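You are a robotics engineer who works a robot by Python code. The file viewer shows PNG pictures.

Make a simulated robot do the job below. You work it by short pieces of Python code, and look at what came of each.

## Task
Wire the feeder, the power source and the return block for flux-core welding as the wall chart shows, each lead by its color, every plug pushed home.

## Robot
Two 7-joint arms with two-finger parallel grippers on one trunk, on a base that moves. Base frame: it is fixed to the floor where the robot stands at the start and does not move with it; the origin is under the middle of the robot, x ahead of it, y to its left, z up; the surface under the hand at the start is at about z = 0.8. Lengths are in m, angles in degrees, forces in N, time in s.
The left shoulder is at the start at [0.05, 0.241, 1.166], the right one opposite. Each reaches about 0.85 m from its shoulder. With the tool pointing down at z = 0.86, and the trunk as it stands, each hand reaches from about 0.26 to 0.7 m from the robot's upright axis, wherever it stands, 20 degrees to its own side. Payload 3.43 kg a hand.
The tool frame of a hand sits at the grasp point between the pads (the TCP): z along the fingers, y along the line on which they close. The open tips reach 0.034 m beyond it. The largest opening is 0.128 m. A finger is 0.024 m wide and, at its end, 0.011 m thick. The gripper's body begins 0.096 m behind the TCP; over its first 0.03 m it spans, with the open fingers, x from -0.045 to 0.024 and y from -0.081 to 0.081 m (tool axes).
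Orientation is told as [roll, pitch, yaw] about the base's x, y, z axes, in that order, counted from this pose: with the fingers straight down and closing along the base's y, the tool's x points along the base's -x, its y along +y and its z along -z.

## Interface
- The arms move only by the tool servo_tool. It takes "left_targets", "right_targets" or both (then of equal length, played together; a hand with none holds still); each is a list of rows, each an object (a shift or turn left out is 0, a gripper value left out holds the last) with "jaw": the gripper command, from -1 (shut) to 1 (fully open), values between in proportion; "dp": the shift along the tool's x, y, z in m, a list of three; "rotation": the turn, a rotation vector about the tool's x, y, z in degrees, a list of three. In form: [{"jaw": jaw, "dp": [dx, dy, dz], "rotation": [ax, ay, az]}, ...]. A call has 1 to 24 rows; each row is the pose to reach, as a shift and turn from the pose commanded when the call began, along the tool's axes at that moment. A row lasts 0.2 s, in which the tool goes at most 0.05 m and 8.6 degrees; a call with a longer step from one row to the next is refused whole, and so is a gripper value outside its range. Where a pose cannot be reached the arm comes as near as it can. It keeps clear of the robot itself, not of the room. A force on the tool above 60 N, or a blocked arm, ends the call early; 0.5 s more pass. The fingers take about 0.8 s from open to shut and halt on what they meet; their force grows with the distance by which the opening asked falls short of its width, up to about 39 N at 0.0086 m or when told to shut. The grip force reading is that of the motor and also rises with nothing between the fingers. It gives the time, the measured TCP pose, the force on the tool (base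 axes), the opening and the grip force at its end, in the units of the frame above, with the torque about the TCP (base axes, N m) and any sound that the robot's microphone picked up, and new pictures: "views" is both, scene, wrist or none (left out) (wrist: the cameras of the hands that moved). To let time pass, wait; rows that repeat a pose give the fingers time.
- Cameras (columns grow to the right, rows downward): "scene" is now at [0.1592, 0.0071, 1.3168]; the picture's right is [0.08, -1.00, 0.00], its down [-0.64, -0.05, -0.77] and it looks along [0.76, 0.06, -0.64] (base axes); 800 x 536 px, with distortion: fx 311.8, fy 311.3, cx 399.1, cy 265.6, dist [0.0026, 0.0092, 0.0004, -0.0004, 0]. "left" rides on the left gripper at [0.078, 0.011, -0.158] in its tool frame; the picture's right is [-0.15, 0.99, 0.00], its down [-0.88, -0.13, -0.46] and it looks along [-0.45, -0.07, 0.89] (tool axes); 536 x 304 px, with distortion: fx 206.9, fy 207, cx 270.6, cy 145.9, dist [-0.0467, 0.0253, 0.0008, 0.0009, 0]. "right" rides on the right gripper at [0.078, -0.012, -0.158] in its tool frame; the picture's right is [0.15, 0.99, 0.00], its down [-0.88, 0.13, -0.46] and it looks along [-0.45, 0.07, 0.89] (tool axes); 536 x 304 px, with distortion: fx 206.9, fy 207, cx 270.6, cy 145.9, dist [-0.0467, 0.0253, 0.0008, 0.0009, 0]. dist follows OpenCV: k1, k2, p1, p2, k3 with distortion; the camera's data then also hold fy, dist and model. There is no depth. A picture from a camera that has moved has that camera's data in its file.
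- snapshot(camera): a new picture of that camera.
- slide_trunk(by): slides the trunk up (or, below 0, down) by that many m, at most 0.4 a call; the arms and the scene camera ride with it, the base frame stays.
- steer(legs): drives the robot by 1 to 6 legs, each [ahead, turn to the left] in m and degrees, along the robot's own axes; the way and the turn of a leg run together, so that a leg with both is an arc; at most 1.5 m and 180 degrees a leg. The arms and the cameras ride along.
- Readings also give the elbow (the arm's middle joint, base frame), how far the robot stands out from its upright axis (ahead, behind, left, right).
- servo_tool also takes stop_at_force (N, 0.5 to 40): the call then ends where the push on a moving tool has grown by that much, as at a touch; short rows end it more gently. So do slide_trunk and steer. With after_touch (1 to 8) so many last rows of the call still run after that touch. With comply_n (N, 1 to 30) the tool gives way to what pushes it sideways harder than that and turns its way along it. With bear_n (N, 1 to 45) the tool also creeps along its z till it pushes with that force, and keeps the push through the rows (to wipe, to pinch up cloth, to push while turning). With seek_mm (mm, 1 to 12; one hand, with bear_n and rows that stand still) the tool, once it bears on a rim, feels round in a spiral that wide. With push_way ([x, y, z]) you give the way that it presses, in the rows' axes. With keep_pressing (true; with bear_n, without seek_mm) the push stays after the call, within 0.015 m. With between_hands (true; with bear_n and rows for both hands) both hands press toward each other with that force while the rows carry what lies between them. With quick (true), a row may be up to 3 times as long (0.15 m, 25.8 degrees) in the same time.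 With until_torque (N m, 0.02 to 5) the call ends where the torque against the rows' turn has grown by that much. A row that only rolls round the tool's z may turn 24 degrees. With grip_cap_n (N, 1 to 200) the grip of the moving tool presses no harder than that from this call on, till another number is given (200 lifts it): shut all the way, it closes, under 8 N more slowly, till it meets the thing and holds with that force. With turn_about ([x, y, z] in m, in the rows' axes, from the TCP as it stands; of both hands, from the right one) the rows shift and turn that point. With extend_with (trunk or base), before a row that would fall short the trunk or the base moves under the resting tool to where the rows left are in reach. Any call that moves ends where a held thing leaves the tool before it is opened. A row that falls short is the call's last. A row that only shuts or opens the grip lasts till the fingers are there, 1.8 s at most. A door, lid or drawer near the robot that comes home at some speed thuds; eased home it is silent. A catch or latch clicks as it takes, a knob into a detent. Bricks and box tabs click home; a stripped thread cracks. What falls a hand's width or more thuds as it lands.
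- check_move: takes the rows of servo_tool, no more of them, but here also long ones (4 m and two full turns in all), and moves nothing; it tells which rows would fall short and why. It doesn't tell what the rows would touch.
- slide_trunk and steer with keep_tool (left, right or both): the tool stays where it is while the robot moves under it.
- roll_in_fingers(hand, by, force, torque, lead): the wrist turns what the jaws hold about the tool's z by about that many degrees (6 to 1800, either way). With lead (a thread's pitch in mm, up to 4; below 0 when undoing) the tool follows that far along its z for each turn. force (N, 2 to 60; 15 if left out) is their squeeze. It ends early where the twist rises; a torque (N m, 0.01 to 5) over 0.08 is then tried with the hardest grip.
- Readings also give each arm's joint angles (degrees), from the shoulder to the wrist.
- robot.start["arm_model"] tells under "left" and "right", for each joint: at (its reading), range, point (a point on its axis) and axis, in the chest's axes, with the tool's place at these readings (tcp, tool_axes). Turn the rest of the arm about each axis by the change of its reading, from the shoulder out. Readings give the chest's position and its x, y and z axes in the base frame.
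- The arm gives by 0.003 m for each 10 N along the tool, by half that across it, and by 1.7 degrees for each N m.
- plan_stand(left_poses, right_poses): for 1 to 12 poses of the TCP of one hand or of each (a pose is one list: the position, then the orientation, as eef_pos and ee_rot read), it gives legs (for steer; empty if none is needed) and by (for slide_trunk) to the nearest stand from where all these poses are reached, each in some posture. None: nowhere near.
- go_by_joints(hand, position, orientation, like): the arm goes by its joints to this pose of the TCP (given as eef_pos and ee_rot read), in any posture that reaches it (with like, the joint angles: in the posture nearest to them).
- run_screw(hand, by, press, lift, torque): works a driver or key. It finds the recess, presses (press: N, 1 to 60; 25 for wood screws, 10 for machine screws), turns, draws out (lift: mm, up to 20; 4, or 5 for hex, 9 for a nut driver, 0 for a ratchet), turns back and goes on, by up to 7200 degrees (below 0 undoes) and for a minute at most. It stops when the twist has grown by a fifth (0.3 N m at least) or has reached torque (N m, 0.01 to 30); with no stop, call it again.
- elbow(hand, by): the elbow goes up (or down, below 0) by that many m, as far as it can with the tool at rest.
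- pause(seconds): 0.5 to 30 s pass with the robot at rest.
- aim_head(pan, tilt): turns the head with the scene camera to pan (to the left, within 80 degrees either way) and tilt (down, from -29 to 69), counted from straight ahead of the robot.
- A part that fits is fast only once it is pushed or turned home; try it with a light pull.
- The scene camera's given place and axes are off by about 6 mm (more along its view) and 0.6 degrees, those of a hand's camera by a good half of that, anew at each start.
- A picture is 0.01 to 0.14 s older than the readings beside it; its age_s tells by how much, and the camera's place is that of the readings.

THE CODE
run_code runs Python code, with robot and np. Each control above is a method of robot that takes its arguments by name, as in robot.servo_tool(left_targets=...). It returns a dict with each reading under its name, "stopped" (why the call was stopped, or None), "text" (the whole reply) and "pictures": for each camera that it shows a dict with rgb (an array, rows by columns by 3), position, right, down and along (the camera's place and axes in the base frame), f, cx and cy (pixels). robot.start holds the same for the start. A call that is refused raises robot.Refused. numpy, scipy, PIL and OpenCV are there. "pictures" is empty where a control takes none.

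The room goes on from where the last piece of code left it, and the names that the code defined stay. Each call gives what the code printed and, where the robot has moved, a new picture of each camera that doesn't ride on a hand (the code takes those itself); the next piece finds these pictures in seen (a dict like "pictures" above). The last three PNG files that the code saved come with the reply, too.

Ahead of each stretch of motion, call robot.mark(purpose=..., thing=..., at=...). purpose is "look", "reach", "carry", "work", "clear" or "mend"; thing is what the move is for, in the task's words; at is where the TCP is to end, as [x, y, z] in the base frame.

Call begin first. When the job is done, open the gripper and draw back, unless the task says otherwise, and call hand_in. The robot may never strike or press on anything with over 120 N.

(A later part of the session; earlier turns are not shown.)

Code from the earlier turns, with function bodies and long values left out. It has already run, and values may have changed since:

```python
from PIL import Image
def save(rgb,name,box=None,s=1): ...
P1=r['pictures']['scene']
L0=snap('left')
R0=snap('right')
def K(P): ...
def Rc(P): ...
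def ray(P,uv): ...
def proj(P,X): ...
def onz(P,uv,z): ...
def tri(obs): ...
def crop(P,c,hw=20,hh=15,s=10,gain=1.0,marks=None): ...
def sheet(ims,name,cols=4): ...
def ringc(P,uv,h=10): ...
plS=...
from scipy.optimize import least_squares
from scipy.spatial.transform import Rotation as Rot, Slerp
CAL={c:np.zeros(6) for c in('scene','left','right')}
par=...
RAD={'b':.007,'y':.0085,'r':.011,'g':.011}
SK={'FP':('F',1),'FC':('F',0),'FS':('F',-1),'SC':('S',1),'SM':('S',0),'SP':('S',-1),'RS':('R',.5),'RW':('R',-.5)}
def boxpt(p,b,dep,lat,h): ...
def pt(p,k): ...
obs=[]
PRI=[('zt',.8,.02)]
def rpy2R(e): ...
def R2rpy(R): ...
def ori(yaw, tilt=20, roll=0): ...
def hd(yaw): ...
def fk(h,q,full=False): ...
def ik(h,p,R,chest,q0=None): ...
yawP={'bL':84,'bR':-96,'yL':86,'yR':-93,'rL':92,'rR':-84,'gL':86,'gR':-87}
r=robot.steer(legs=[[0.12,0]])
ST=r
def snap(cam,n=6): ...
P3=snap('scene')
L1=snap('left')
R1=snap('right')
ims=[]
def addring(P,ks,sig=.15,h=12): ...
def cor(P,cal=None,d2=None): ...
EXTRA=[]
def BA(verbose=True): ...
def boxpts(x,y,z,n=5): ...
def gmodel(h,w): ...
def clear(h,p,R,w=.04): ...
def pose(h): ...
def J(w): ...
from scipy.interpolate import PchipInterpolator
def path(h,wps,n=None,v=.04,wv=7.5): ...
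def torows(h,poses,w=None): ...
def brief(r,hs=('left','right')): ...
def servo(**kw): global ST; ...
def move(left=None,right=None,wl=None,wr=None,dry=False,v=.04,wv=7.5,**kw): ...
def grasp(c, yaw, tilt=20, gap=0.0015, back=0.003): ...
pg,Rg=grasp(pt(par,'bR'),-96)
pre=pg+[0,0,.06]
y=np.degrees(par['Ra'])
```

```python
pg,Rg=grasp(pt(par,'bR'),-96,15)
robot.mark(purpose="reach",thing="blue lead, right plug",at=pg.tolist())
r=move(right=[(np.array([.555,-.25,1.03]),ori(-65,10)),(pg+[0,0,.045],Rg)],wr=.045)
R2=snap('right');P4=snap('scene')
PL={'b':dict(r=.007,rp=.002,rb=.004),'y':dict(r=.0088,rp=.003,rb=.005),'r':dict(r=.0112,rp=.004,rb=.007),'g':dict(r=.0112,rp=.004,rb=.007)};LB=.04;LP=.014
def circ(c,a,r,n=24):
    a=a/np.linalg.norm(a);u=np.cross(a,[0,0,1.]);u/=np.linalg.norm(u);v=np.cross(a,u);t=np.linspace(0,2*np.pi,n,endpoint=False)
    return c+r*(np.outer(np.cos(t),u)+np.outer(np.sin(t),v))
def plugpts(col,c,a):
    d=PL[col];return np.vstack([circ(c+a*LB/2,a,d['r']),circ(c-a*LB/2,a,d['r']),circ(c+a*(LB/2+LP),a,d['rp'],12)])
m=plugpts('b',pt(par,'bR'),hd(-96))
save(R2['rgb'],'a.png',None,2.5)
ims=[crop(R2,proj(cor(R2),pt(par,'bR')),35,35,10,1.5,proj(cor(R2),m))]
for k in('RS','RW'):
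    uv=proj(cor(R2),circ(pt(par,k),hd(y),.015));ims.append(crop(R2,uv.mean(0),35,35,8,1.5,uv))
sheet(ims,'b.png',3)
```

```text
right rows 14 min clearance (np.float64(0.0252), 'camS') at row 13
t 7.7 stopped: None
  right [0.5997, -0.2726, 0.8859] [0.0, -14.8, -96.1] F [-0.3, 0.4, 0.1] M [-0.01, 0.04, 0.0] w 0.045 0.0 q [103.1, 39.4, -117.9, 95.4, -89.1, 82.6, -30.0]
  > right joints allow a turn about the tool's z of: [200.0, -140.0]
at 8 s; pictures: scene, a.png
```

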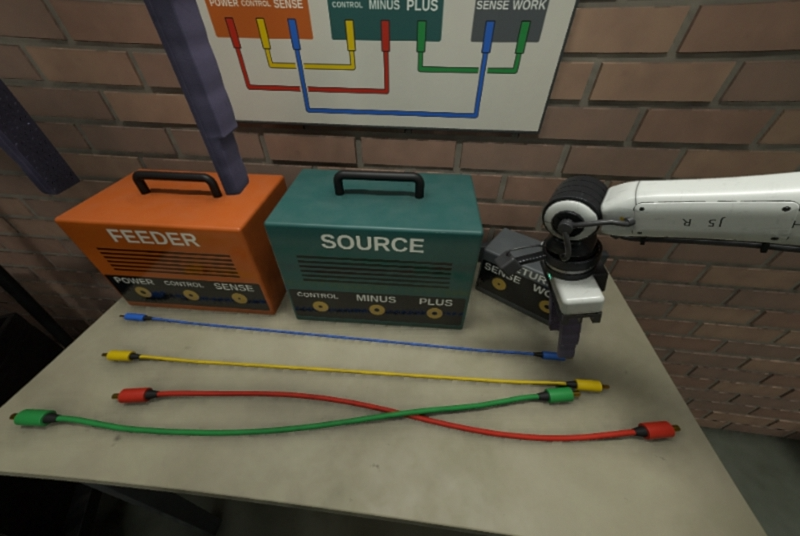

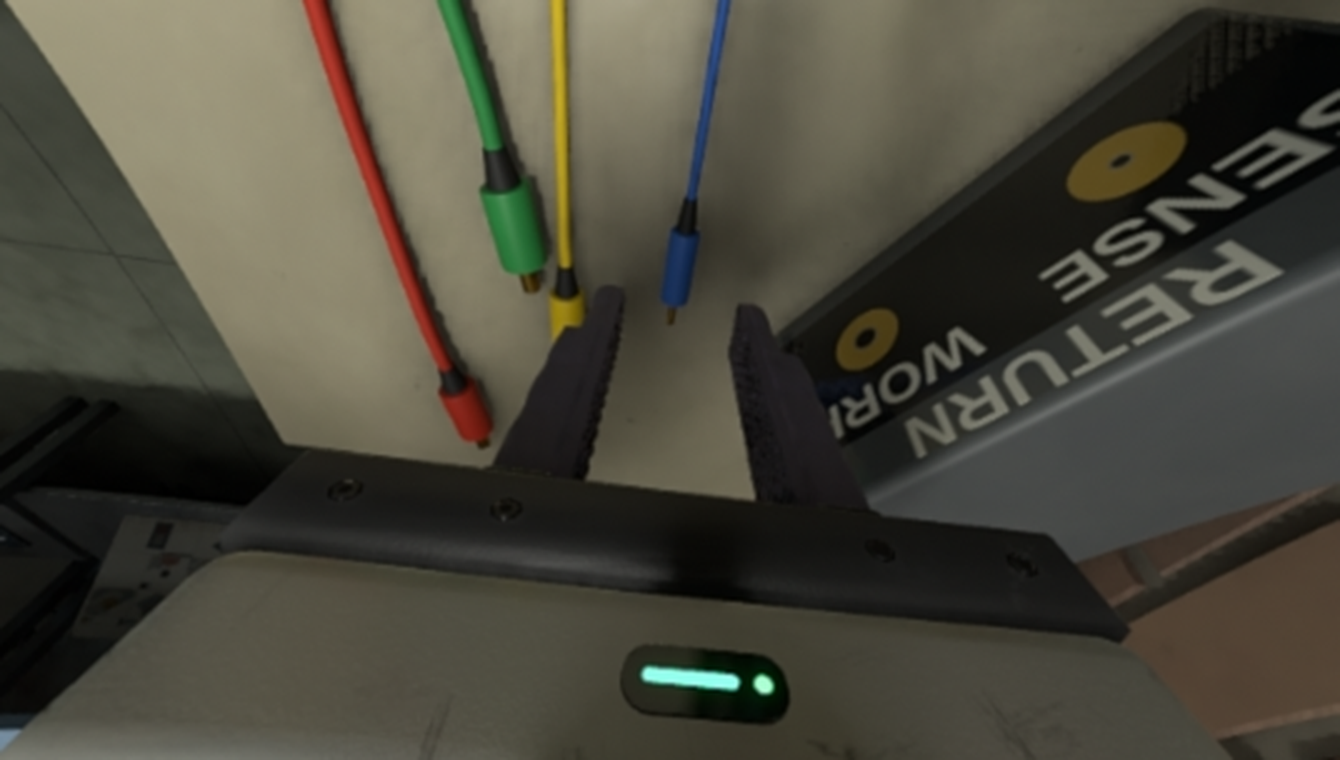

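View /workdir/runs/start0/b.png

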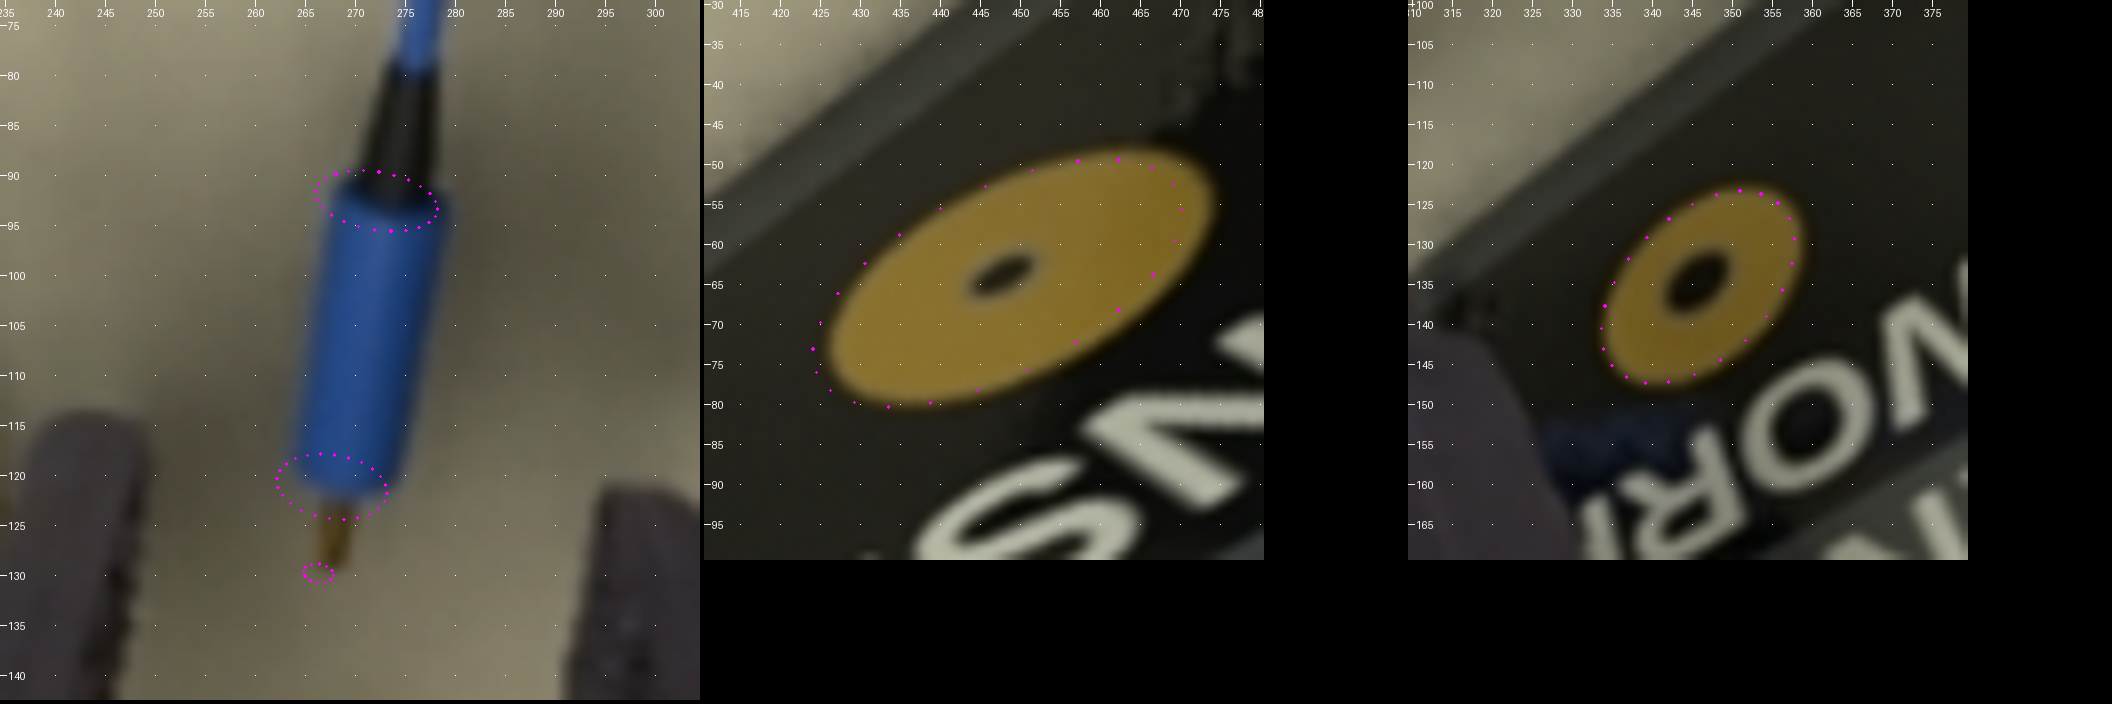

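```python
import time
L0['tool']=(np.array(robot.start['left_eef_pos']),rpy2R(robot.start['left_ee_rot']));R0['tool']=(np.array(robot.start['right_eef_pos']),rpy2R(robot.start['right_ee_rot']));R2['tool']=pose('right')
ims=[]
for P,w in((L0,.128),(R0,.128),(R2,.045)):
    p,R=P['tool'];print((R.T@(P['position']-p)).round(4),(R.T@Rc(P)).round(3).tolist())
    for s in(-1,1):
        uv=proj(cor(P),[p+R@[x,s*w/2,.034] for x in(-.012,0,.012)]);ims.append(crop(P,uv[1],22,20,10,2.2,uv))
for k in('gR','rR'):
    uv=proj(cor(R2),plugpts(k[0],pt(par,k),hd(yawP[k])));ims.append(crop(R2,uv.mean(0),22,28,8,1.5,uv))
sheet(ims,'a.png',4)
```

```text
[ 0.0778  0.0124 -0.1568] [[-0.145, -0.882, -0.449], [0.989, -0.13, -0.065], [-0.001, -0.453, 0.891]]
[ 0.0781 -0.0122 -0.159 ] [[0.146, -0.88, -0.453], [0.989, 0.129, 0.067], [-0.001, -0.458, 0.889]]
[ 0.0768 -0.0126 -0.1575] [[0.146, -0.881, -0.451], [0.989, 0.13, 0.067], [-0.001, -0.456, 0.89]]
at 8 s; pictures: a.png
```

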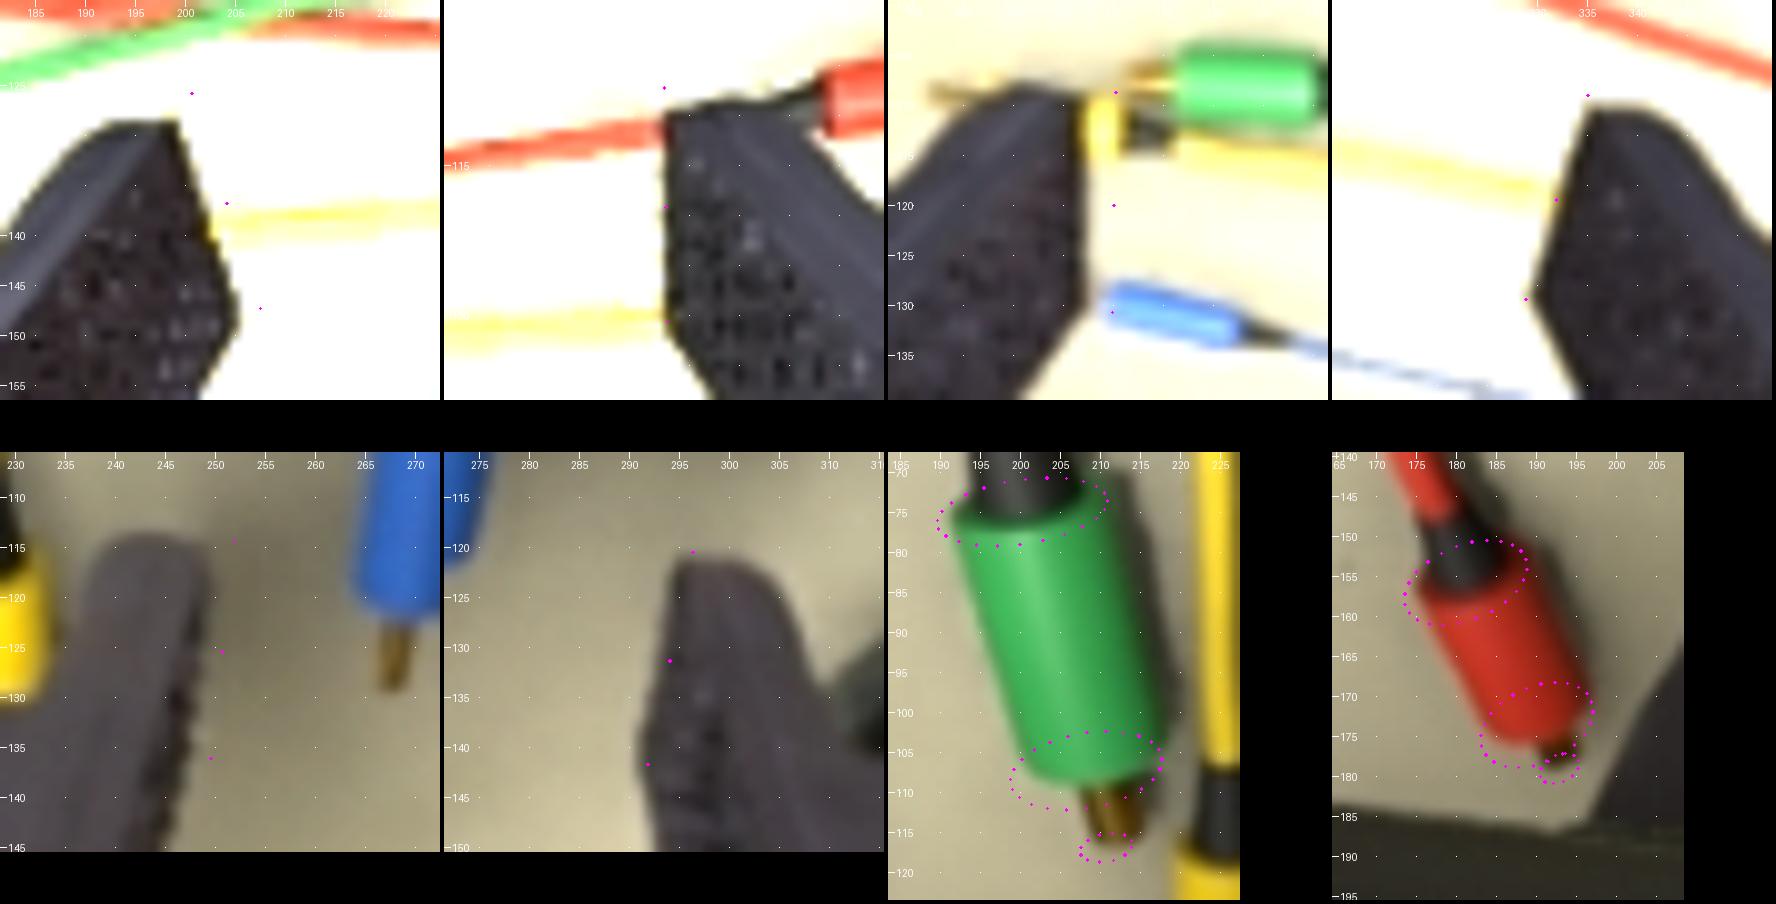

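```python
def nomcam(h):
    s=1 if h=='left' else -1;P={k:L0[k] for k in('f','fy','cx','cy','dist')};P['cam']=h
    P['position']=np.array([.0778,s*.0115,-.158]);P['right']=np.array([-s*.146,.989,-.001]);P['down']=np.array([-.881,-s*.130,-.456]);P['along']=np.array([-.451,-s*.0665,.890]);return P
NC={h:nomcam(h) for h in('left','right')}
FT=[('left',.1281,-1,1,(199.5,128.1)),('left',.1281,-1,-1,(206,149)),('left',.1281,1,1,(332.4,109.6)),('left',.1281,1,-1,(332.6,131.5)),
('right',.1279,-1,1,(207.5,108.7)),('right',.1279,-1,-1,(207.9,129.8)),('right',.1279,1,1,(334.8,126.8)),('right',.1279,1,-1,(329,146.2)),
('right',.045,-1,1,(249.7,114.5)),('right',.045,-1,-1,(247.4,135.3)),('right',.045,1,1,(294.5,120.8)),('right',.045,1,-1,(290.8,140.7))]
par['fhx']=.0115;par['fz']=.034;par['fdy']=0.;PRI+=[('fz',.034,.001),('fdy',0,.0005)]
def ftres(p,cal):
    C={h:cor(NC[h],cal) for h in NC}
    return [(proj(C[h],[sx*p['fhx'],s*(w/2+p['fdy']),p['fz']])-uv)/.5 for h,w,s,sx,uv in FT]
EXTRA.append(ftres)
for k,d in(('bR',(1.7,-1.2)),('gR',(.8,-2)),('rR',(.5,-2.5))): obs.append((R2,k,proj(cor(R2),pt(par,k))+d,.8))
obs.append((R2,'RS',np.array([447.8,64.]),.4));obs.append((R2,'RW',np.array([345.7,134.9]),.4))
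RAD.update(b=.0065,y=.008,r=.010,g=.010)
for c in RAD: PL[c]['r']=RAD[c]
t0=time.time();BA(2);print(time.time()-t0)
ims=[]
for k in('bR','gR','yR'):
    uv=proj(cor(R2),plugpts(k[0],pt(par,k),hd(yawP[k])));ims.append(crop(R2,uv.mean(0),22,30,10,1.5,uv))
sheet(ims,'a.png',4)
```

```text
rms 0.46 max 1.87
zt=0.8003(1.7) Fx=0.7076(1.6) Fy=0.4155(1.3) Fa=-0.0854(2.6) Fw=0.3169(1.6) Fd=0.2009(3.0) Fh=0.2153(0.9) Fs=0.1004(0.4) Fz=0.0478(0.8) Sx=0.6700(1.0) Sy=0.0407(0.7) Sa=-0.0738(2.5) Sw=0.3361(1.3) Sd=0.1973(4.2) Sh=0.2368(1.1) Ss=0.1101(0.3) Sz=0.0482(0.6) Rx=0.7095(1.0) Ry=-0.2495(0.8) Ra=-0.6681(3.7) Rw=0.1960(1.1) Rd=0.0966(2.3) Rh=0.1164(1.1) Rs=0.1000(0.4) Rz=0.0482(0.7) bLx=0.6843(1.9) bLy=0.5353(1.9) bRx=0.5961(0.9) bRy=-0.2840(1.0) yLx=0.5941(1.7) yLy=0.5035(1.7) yRx=0.5392(1.0) yRy=-0.3210(1.1) rLx=0.5196(1.4) rLy=0.4286(1.4) rRx=0.4691(0.9) rRy=-0.3904(1.1) gLx=0.4876(1.6) gLy=0.5557(1.8) gRx=0.5211(0.8) gRy=-0.2648(0.9) TLx=0.4312(1.8) TLy=0.6386(2.2) TRx=0.3149(1.1) TRy=-0.4469(1.5) m1x=0.4209(1.1) m1y=0.0311(1.0) m2x=0.4590(1.5) m2y=0.4204(1.5) fhx=0.0114(0.2) fz=0.0335(1.0) fdy=0.0004(0.3)
scene [4.7 2.3 5. ] [ 0.17 -0.05 -0.04]
left [ 4.  -2.9  3.9] [-0.38  0.04 -0.05]
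right [ 0.8  0.6 -5.3] [-0.06 -0.29 -0.06]
1.1289808750152588
at 8 s; pictures: a.png
```

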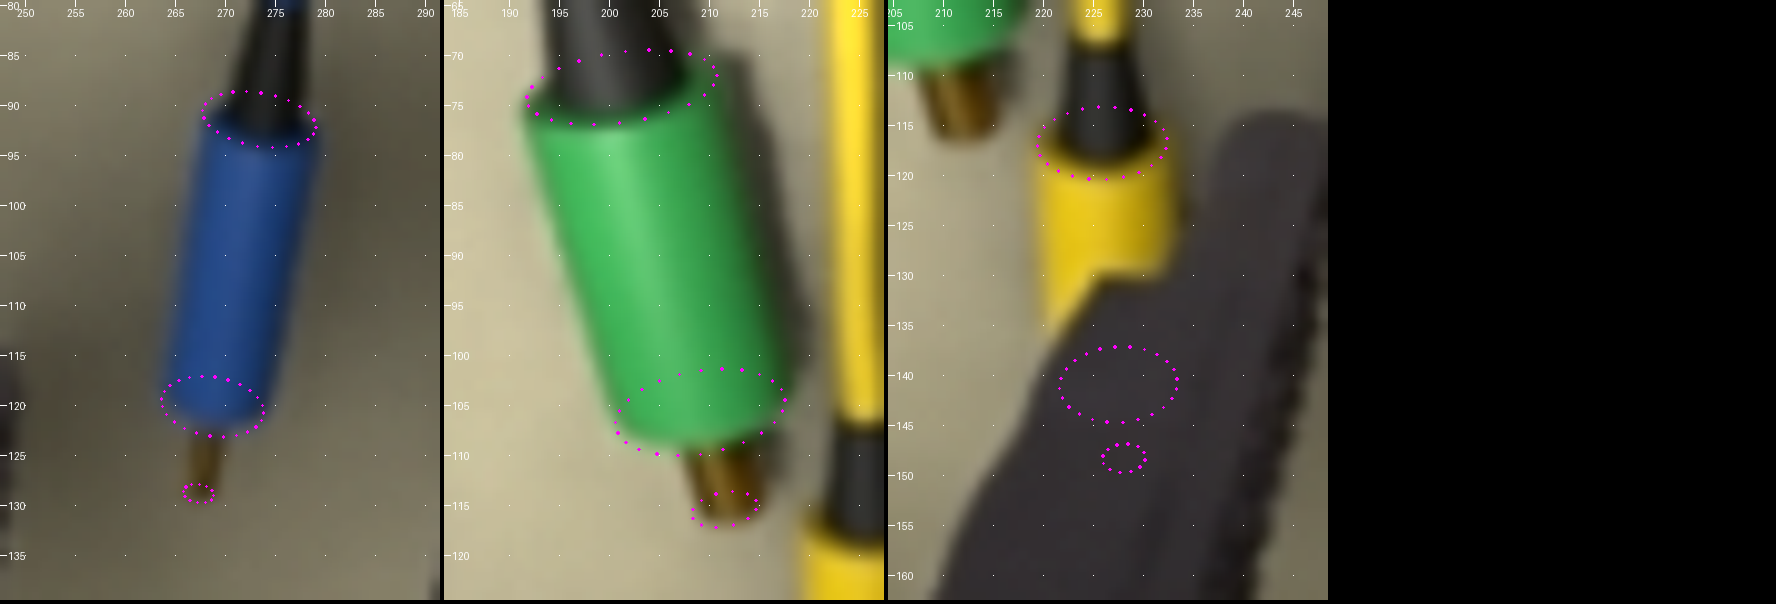

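```python
LB=.039;LP=.0145
def camtool(P):
    N=NC[P['cam']];R=Rc(P)@Rc(N).T;return np.array(P['position'])-R@N['position'],R
def refine(P):
    global ST
    h=P['cam'];p,R=pose(h);p2,R2_=camtool(P);ST=dict(ST)
    Rm=Rot.from_matrix([R,R2_]).mean().as_matrix();p2=np.array(P['position'])-Rm@NC[h]['position']
    ST[h+'_eef_pos']=((p+p2)/2).round(5).tolist();ST[h+'_ee_rot']=R2rpy(Rm).round(2).tolist();P['tool']=pose(h)
def line(h,p,R,n):
    p0,R0_=pose(h);s=Slerp([0,1],Rot.from_matrix([R0_,R]));return [(p0+(p-p0)*t,s(t).as_matrix()) for t in np.arange(1,n+1)/n]
refine(R2)
pg,Rg=grasp(pt(par,'bR'),-96,15,gap=.001);print(pg)
r=servo(right_targets=torows('right',line('right',pg+[0,0,.008],Rg,3),.036))
r=servo(right_targets=[{'dp':(Rg.T@[0,0,-.008]).tolist()}],stop_at_force=3)
R3=snap('right');refine(R3);print(pose('right')[0])
uv=proj(cor(R3),plugpts('b',pt(par,'bR'),hd(-96)));sheet([crop(R3,uv.mean(0),50,40,8,1.5,uv)],'a.png',1);time.sleep(.1)
```

```text
[ 0.5972546 -0.2729165  0.8372751]
t 8.8 stopped: None
  right [0.5961, -0.2718, 0.8426] [-0.1, -15.3, -96.2] F [0.0, 0.3, -0.1] M [-0.02, 0.01, -0.03] w 0.0358 0.0 q [98.3, 37.9, -119.3, 93.9, -92.5, 78.9, -28.2]
  > right joints allow a turn about the tool's z of: [200.0, -140.0]
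t 9.9 stopped: stopped in row 1 (right hand): the force on the tool changed by as much as was asked; the commanded pose now lies on the row's line, as far along as the tool got
  right [0.5959, -0.2716, 0.8361] [-0.1, -15.3, -96.2] F [0.0, 0.2, 0.2] M [0.0, 0.03, 0.03] w 0.0358 0.1 q [97.6, 37.9, -119.5, 93.8, -93.1, 78.3, -28.0]
  > right joints allow a turn about the tool's z of: [200.0, -140.0]
  > stopped in row 1 (right hand): the force on the tool changed by as much as was asked; the commanded pose now lies on the row's line, as far along as the tool got
[ 0.5955  -0.27195  0.83622]
at 10 s; pictures: scene, a.png
```

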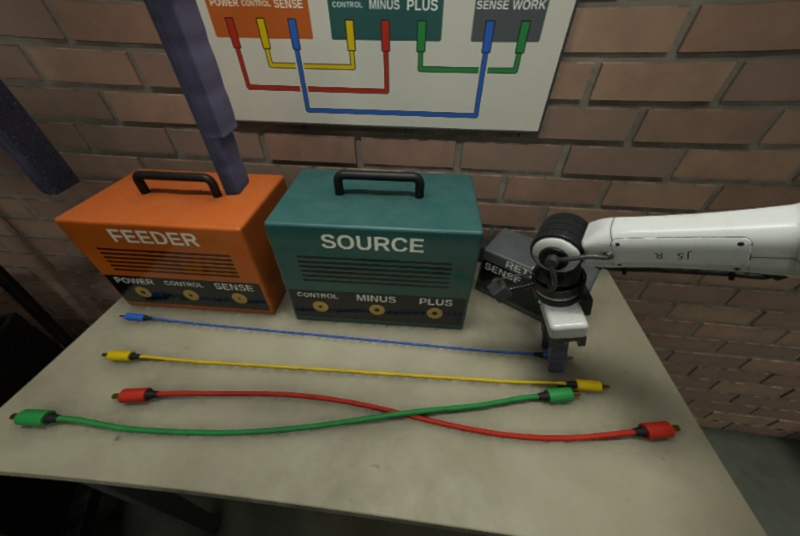

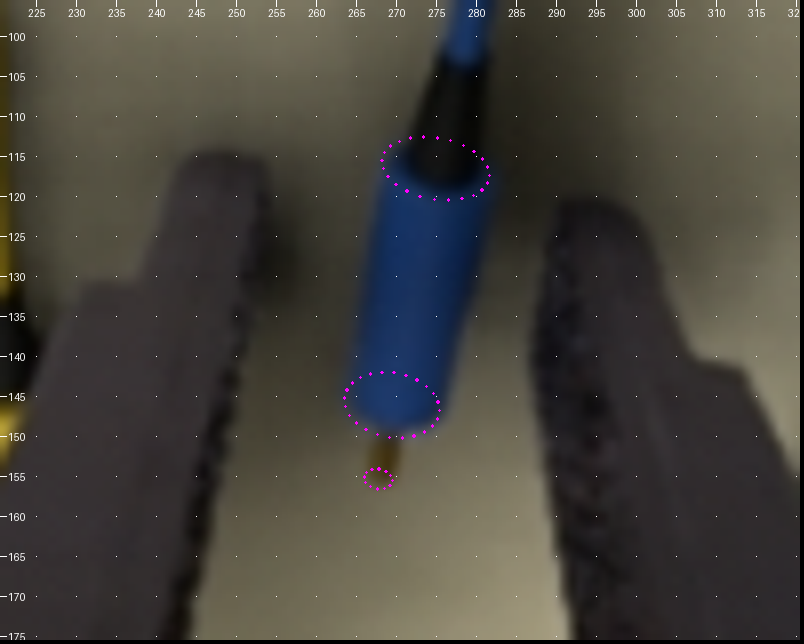

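```python
PRI[0]=('zt',.8,.0007)
r=servo(right_targets=[{'dp':(Rg.T@[.0005,0,.0006]).tolist(),'jaw':-1}]*3)
R4=snap('right');refine(R4)
p,R=pose('right');HOLD={'right':dict(c=R.T@(pt(par,'bR')-p)*[1,0,1],a=R.T@hd(ST['right_ee_rot'][2]),col='b')};print(HOLD)
def heldview(P,s=8):
    h=P['cam'];H=HOLD[h];uv=proj(cor(NC[h]),plugpts(H['col'],H['c'],H['a']));return crop(P,uv.mean(0),45,40,s,1.6,uv)
sheet([heldview(R4)],'a.png',1);time.sleep(.1)
```

```text
t 11.1 stopped: None
  right [0.5948, -0.2733, 0.838] [-0.1, -15.3, -96.2] F [0.2, 0.1, 0.1] M [0.0, -0.01, 0.0] w 0.0123 38.9 q [97.7, 37.9, -119.5, 93.9, -93.0, 78.4, -28.0]
  > left_mean force: [0.04, -0.79, -0.29]
  > right_mean force: [0.34, -0.33, 0.39]
  > right joints allow a turn about the tool's z of: [200.0, -140.0]
{'right': {'c': array([-0.0024543 ,  0.        ,  0.03293279]), 'a': array([-9.64603458e-01,  2.30125733e-04,  2.63704599e-01]), 'col': 'b'}}
at 11 s; pictures: scene, a.png
```

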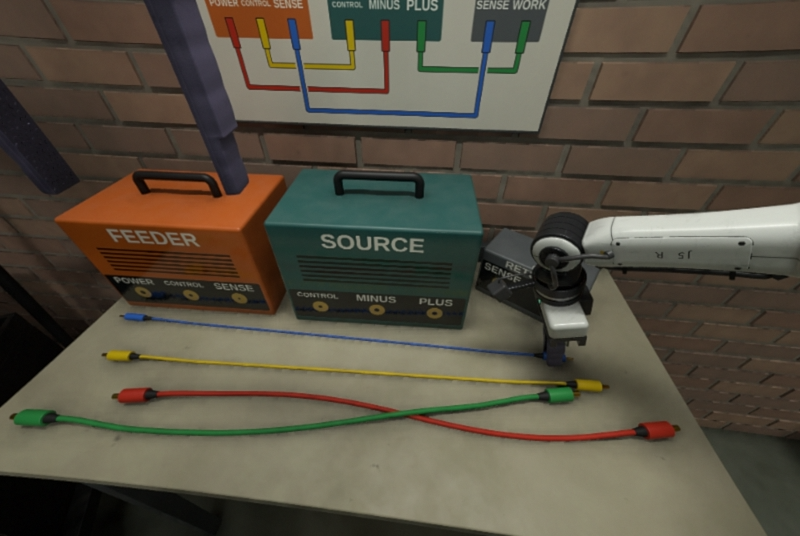

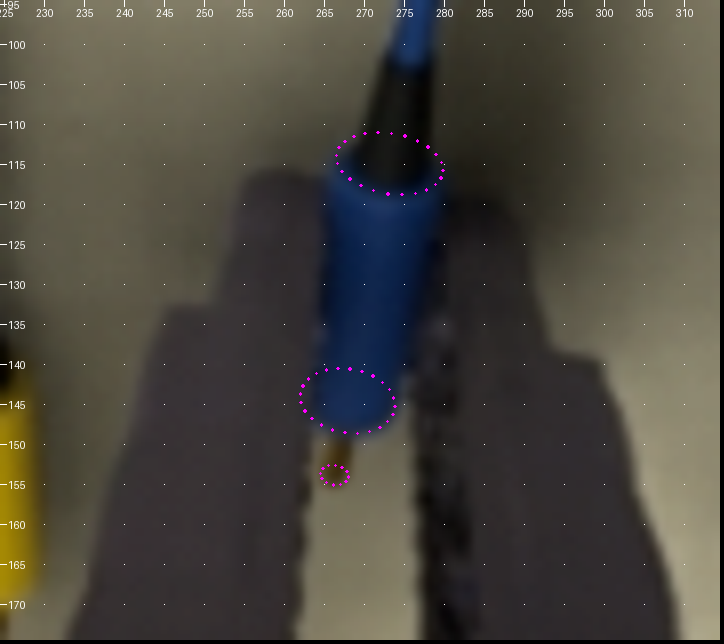

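```python
def at(h,c,R): return (np.array(c,float)-R@HOLD[h]['c'],R)
W=[at('right',(.575,-.28,.88),ori(-98,15)),at('right',(.445,-.255,.97),ori(-106,15)),at('right',(.385,-.37,.97),ori(-107,15))]
_=move(right=W,dry=True,v=.028)
print(ik('right',W[-1][0],W[-1][1],np.array(ST['chest position']),ST['right_joint angles']))
print(ik('right',W[-2][0],W[-2][1],np.array(ST['chest position']),ST['right_joint angles']))
```

```text
right rows 15 min clearance (np.float64(0.0272), 'camS') at row 0
every row is in reach
(array([112.52961591,  80.80372273, -97.57515373, 138.25291344,
       -80.7448724 , 111.51432805, -15.97906898]), np.float64(0.0019449745587528631))
(array([ 121.04046105,   49.3855626 , -110.91356526,  126.72958146,
        -72.49203039,   96.19681869,   -1.71073937]), np.float64(0.000736493298822948))
at 11 s; pictures: scene
```

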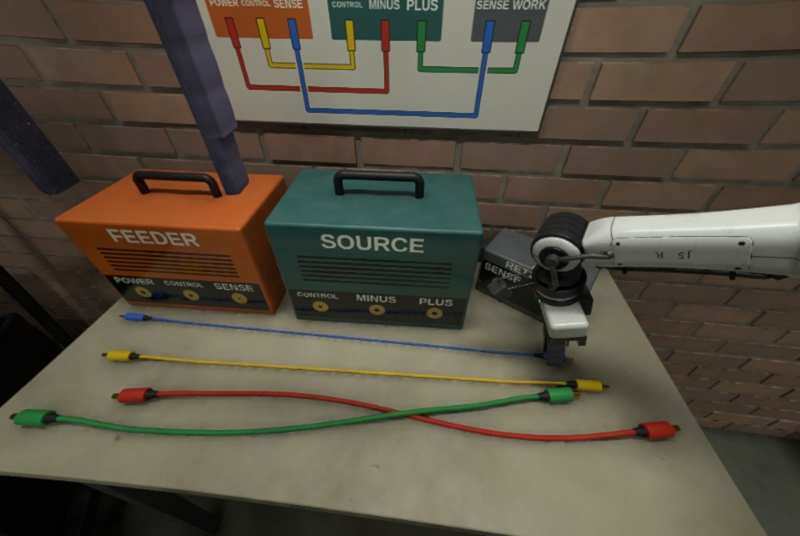

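```python
robot.mark(purpose="carry",thing="blue lead, drawn clear of the feeder",at=W[-1][0].tolist())
r=move(right=W,v=.028)
R5=snap('right');refine(R5);P5=snap('scene');L2=snap('left')
sheet([heldview(R5),crop(L2,(330,110),100,70,5,1.2)],'a.png',2);time.sleep(.1)
```

```text
right rows 15 min clearance (np.float64(0.0272), 'camS') at row 0
t 14.5 stopped: None
  right [0.3864, -0.3583, 0.9985] [0.3, -15.0, -106.9] F [-0.5, -0.2, 0.3] M [-0.03, 0.01, 0.01] w 0.0123 38.7 q [125.8, 80.4, -112.2, 139.2, -80.6, 108.7, -15.9]
  > right joints allow a turn about the tool's z of: [180.0, -150.0]
at 15 s; pictures: scene
```

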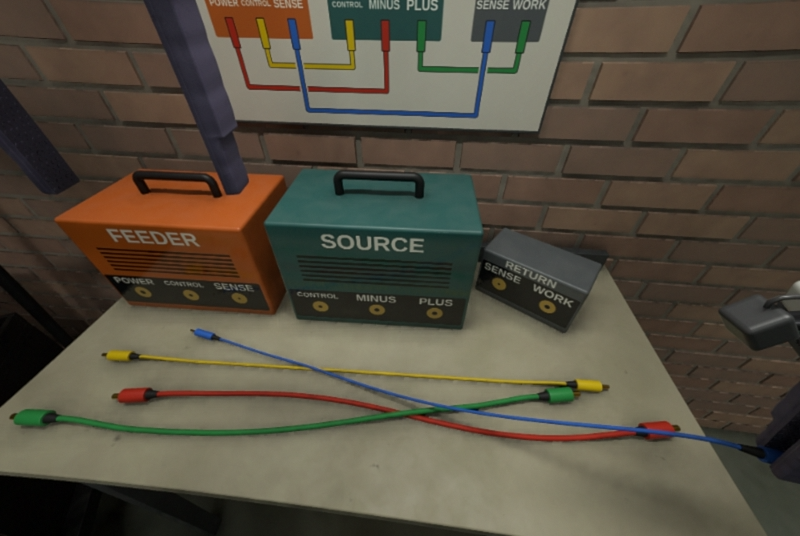

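```python
NPIC=[0]
def show(ims,cols=3):
    NPIC[0]+=1;sheet(ims,f'v{NPIC[0]}.png',min(cols,len(ims)));print('saved',f'v{NPIC[0]}.png')
def full(P,s=2): return Image.fromarray(P['rgb']).resize((P['rgb'].shape[1]*s,P['rgb'].shape[0]*s),Image.BICUBIC)
def plugview(P,col,c,yaw,hw=24,hh=24,s=10):
    uv=proj(cor(P),plugpts(col,c,hd(yaw) if np.isscalar(yaw) else yaw));return crop(P,uv.mean(0),hw,hh,s,1.5,uv)
c=onz(cor(P5),(203.5,334),.8065);c2=onz(cor(P5),(250,349.5),.803);yw=np.degrees(np.arctan2(*(c-c2)[1::-1]));print(c,yw)
show([plugview(P5,'b',c,yw),plugview(L2,'b',c,yw),heldview(R5)])
pg,Rg=grasp(c,yw,17);print(clear('left',pg,Rg,.036))
for t in(15,17,20):
    R=ori(-5,t);print(t,clear('left',pt(par,'FS')-.0225*hd(-5)-R[:,2]*.032,R,.036))
```

```text
[0.64113144 0.37598174 0.8065    ] 72.14691995004115
saved v1.png
(np.float64(-0.0039), 'bodyF')
15 (np.float64(0.0113), 'fingF')
17 (np.float64(0.0114), 'fingF')
20 (np.float64(0.0115), 'fingF')
at 15 s; pictures: none, as the robot has not moved
```

View /workdir/runs/start0/v1.png

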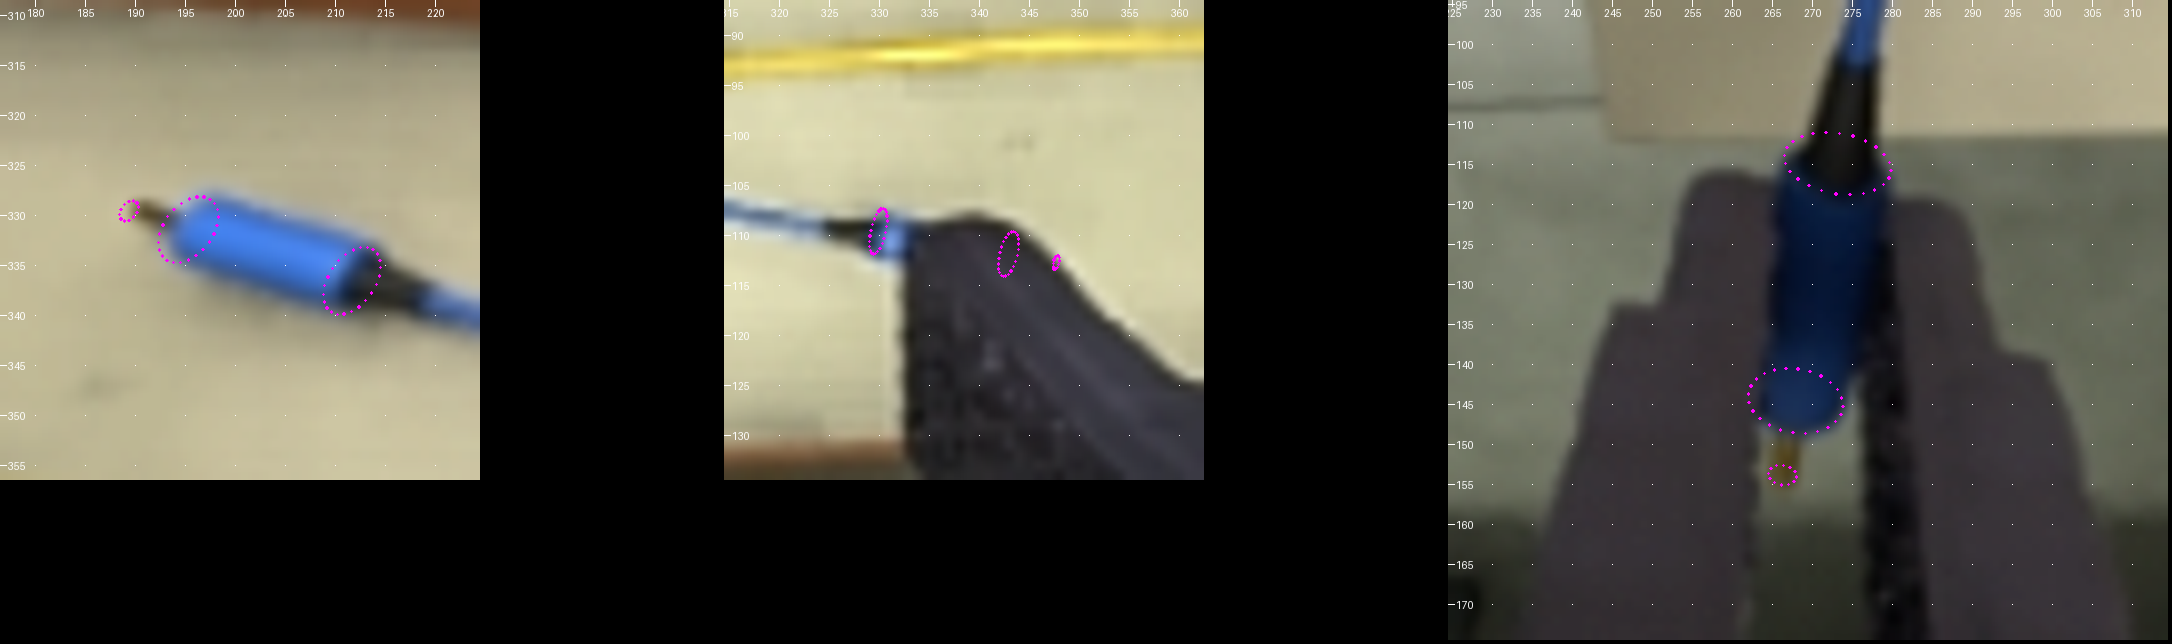

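```python
def show(ims,cols=4):
    NPIC[0]+=1;rows=[[]]
    for i in ims:
        if sum(j.width+4 for j in rows[-1])+i.width>1950 or len(rows[-1])>=cols: rows.append([])
        rows[-1].append(i)
    S=Image.new('RGB',(max(sum(j.width+4 for j in r) for r in rows),sum(max(j.height for j in r)+4 for r in rows)));y=0
    for r in rows:
        x=0
        for j in r: S.paste(j,(x,y));x+=j.width+4
        y+=max(j.height for j in r)+4
    S.save(f'v{NPIC[0]}.png')
p,R=R0['tool']
X=np.array([[x,y,z] for x in(-.024,.024) for y in(-.068,-.06,.06,.068) for z in(-.096,-.11,-.135)])
ims=[crop(P1,(620,250),160,150,3,1.5,proj(cor(P1),p+X@R.T))]
p,R=R2['tool']
ims.append(crop(P4,(550,275),85,95,5,1.5,proj(cor(P4),np.vstack([p+X@R.T,p+boxpts((.05,.112),(.02,-.048),(-.195,-.145),2)@R.T]))))
show(ims)
for uv in((88,210),(122,180),(418,213),(450,252)):
    o,d=ray(cor(NC['right']),uv);print((o+d*(-.096-o[2])/d[2]).round(4),(o+d*(.02-o[0])/d[0]).round(4))
```

```text
[ 0.0019 -0.0825 -0.096 ] [ 0.02   -0.0658 -0.1116]
[ 0.0214 -0.064  -0.096 ] [ 0.02   -0.0652 -0.0944]
[ 0.0222  0.0633 -0.096 ] [ 0.02    0.0661 -0.0934]
[-0.0004  0.0917 -0.096 ] [ 0.02    0.0656 -0.113 ]
at 15 s; pictures: v2.png
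```

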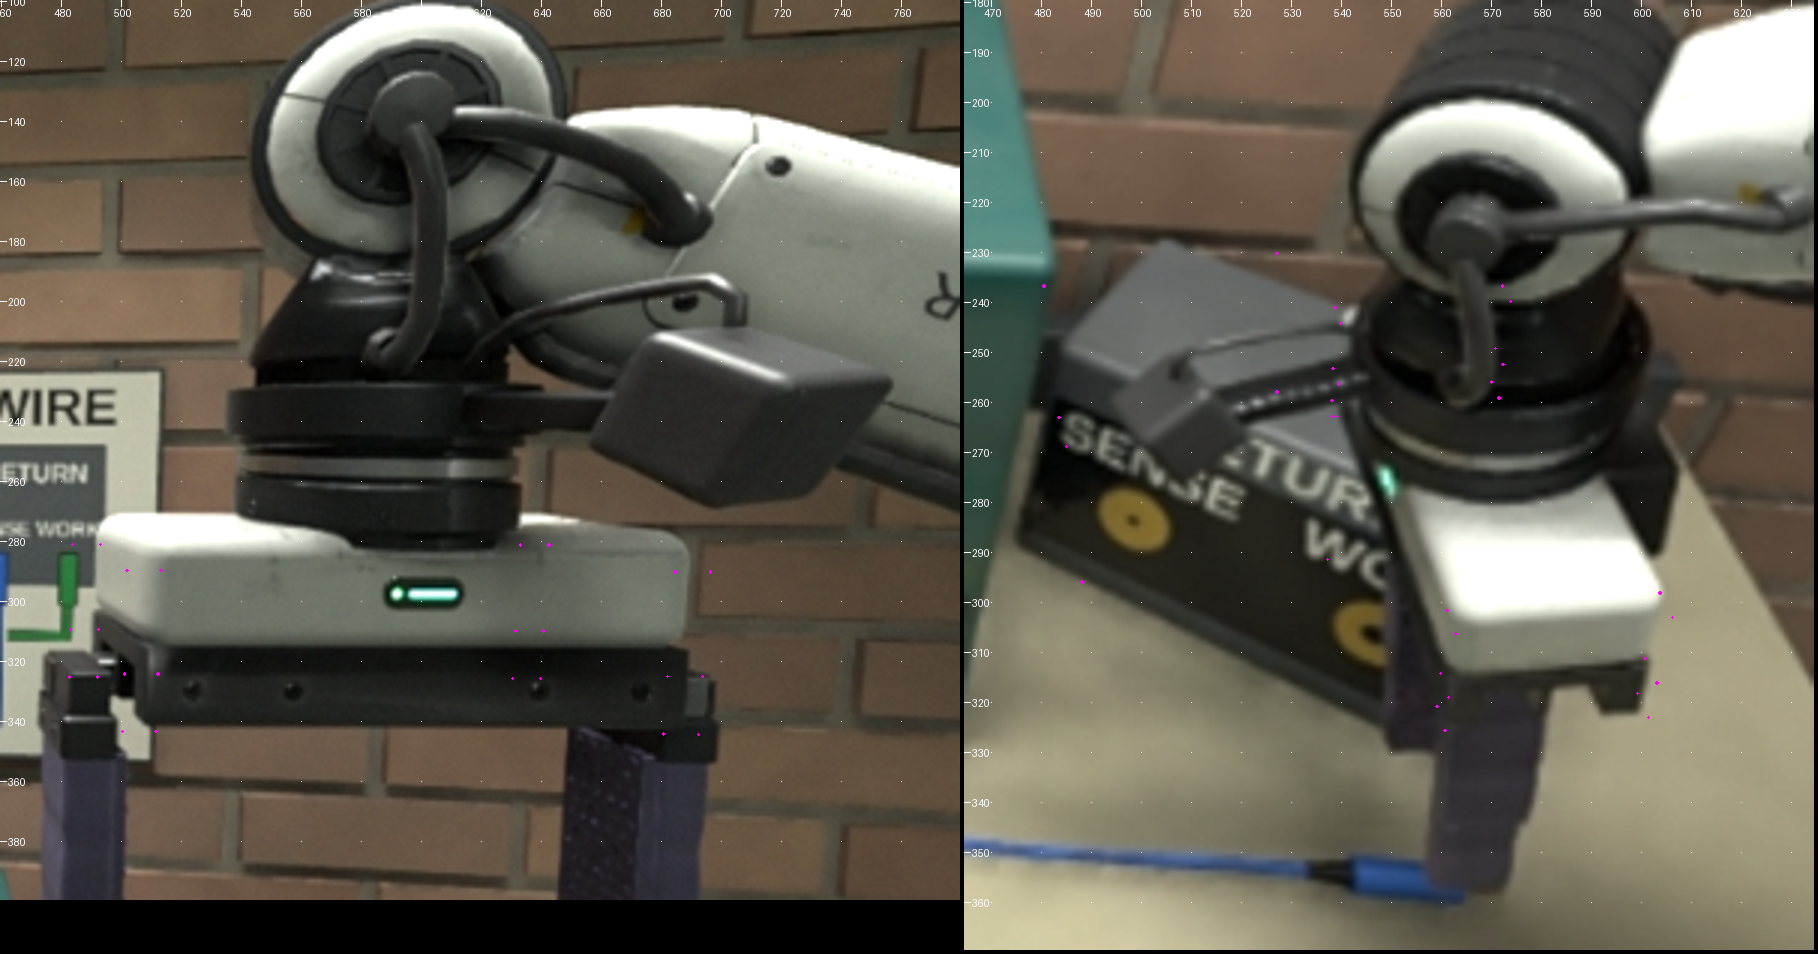

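```python
def gmodel(h,w):
    s=1 if h=='left' else -1
    ang=np.linspace(0,2*np.pi,16,endpoint=False)
    cyl=lambda r,zs:np.array([[r*np.cos(a),r*np.sin(a),z] for a in ang for z in zs])
    hw=max(.066,w/2+.017)
    return {'fing':np.vstack([boxpts((-.012,.012),(g*w/2,g*(w/2+.011)),(-.0,.034)) for g in(1,-1)]+[boxpts((-.013,.013),(g*w/2,g*(w/2+.017)),(-.096,.0)) for g in(1,-1)]),
     'body':np.vstack([boxpts((-.025,.025),(-hw,hw),(-.145,-.096),9),boxpts((-.046,0),(-.04,.04),(-.16,-.096),5)]),'cam':boxpts((.055,.105),(-s*.012,s*.042),(-.19,-.148)),'wrist':np.vstack([cyl(.04,(-.15,-.18)),cyl(.058,(-.21,-.236,-.27))])}
cN=c-.06*hd(72.5);pg,Rg=grasp(cN,70,15);print(cN,clear('left',pg,Rg,.036))
WR=[at('right',np.array([.385,-.37,.97])-.06*hd(71),ori(-107,15))]
WL=[(np.array([.57,.28,1.04]),ori(48,10)),(pg+[0,0,.045],Rg)]
_=move(left=WL,right=WR,wl=.04,dry=True)
robot.mark(purpose="reach",thing="blue lead, left plug",at=pg.tolist())
r=move(left=WL,right=WR,wl=.04)
L3=snap('left');refine(L3);P6=snap('scene')
def sockview(P,k,hw=36,hh=30,s=8):
    uv=proj(cor(P),np.vstack([circ(pt(par,k),hd(np.degrees(par[k[0]+'a'])),.0153),pt(par,k)]));return crop(P,uv[-1],hw,hh,s,1.6,uv)
show([full(L3),plugview(L3,'b',cN,72,30,30),plugview(P6,'b',cN,72)]+[sockview(L3,k) for k in('FS','FC','FP')])
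```

```text
[0.62308909 0.31875872 0.8065    ] (np.float64(0.0154), 'bodyF')
left rows 12 min clearance (np.float64(0.0154), 'bodyF') at row 11
right rows 12 min clearance (np.float64(0.2511), 'bodyR') at row 0
every row is in reach
left rows 12 min clearance (np.float64(0.0154), 'bodyF') at row 11
right rows 12 min clearance (np.float64(0.2511), 'bodyR') at row 0
t 17.5 stopped: None
  left [0.62, 0.3084, 0.8823] [0.1, -14.9, 69.7] F [-0.1, 0.7, 0.3] M [0.02, -0.04, -0.02] w 0.0399 0.1 q [103.9, 44.9, -119.5, 97.1, 84.4, -77.2, 121.8]
  right [0.3705, -0.4187, 1.001] [-0.2, -14.9, -107.1] F [0.2, 0.7, -0.2] M [0.03, -0.03, 0.01] w 0.0123 38.9 q [114.9, 94.1, -98.7, 137.4, -86.7, 115.4, -30.6]
  > left joints allow a turn about the tool's z of: [290.0, -50.0]
  > right joints allow a turn about the tool's z of: [200.0, -140.0]
at 17 s; pictures: scene, v3.png
```

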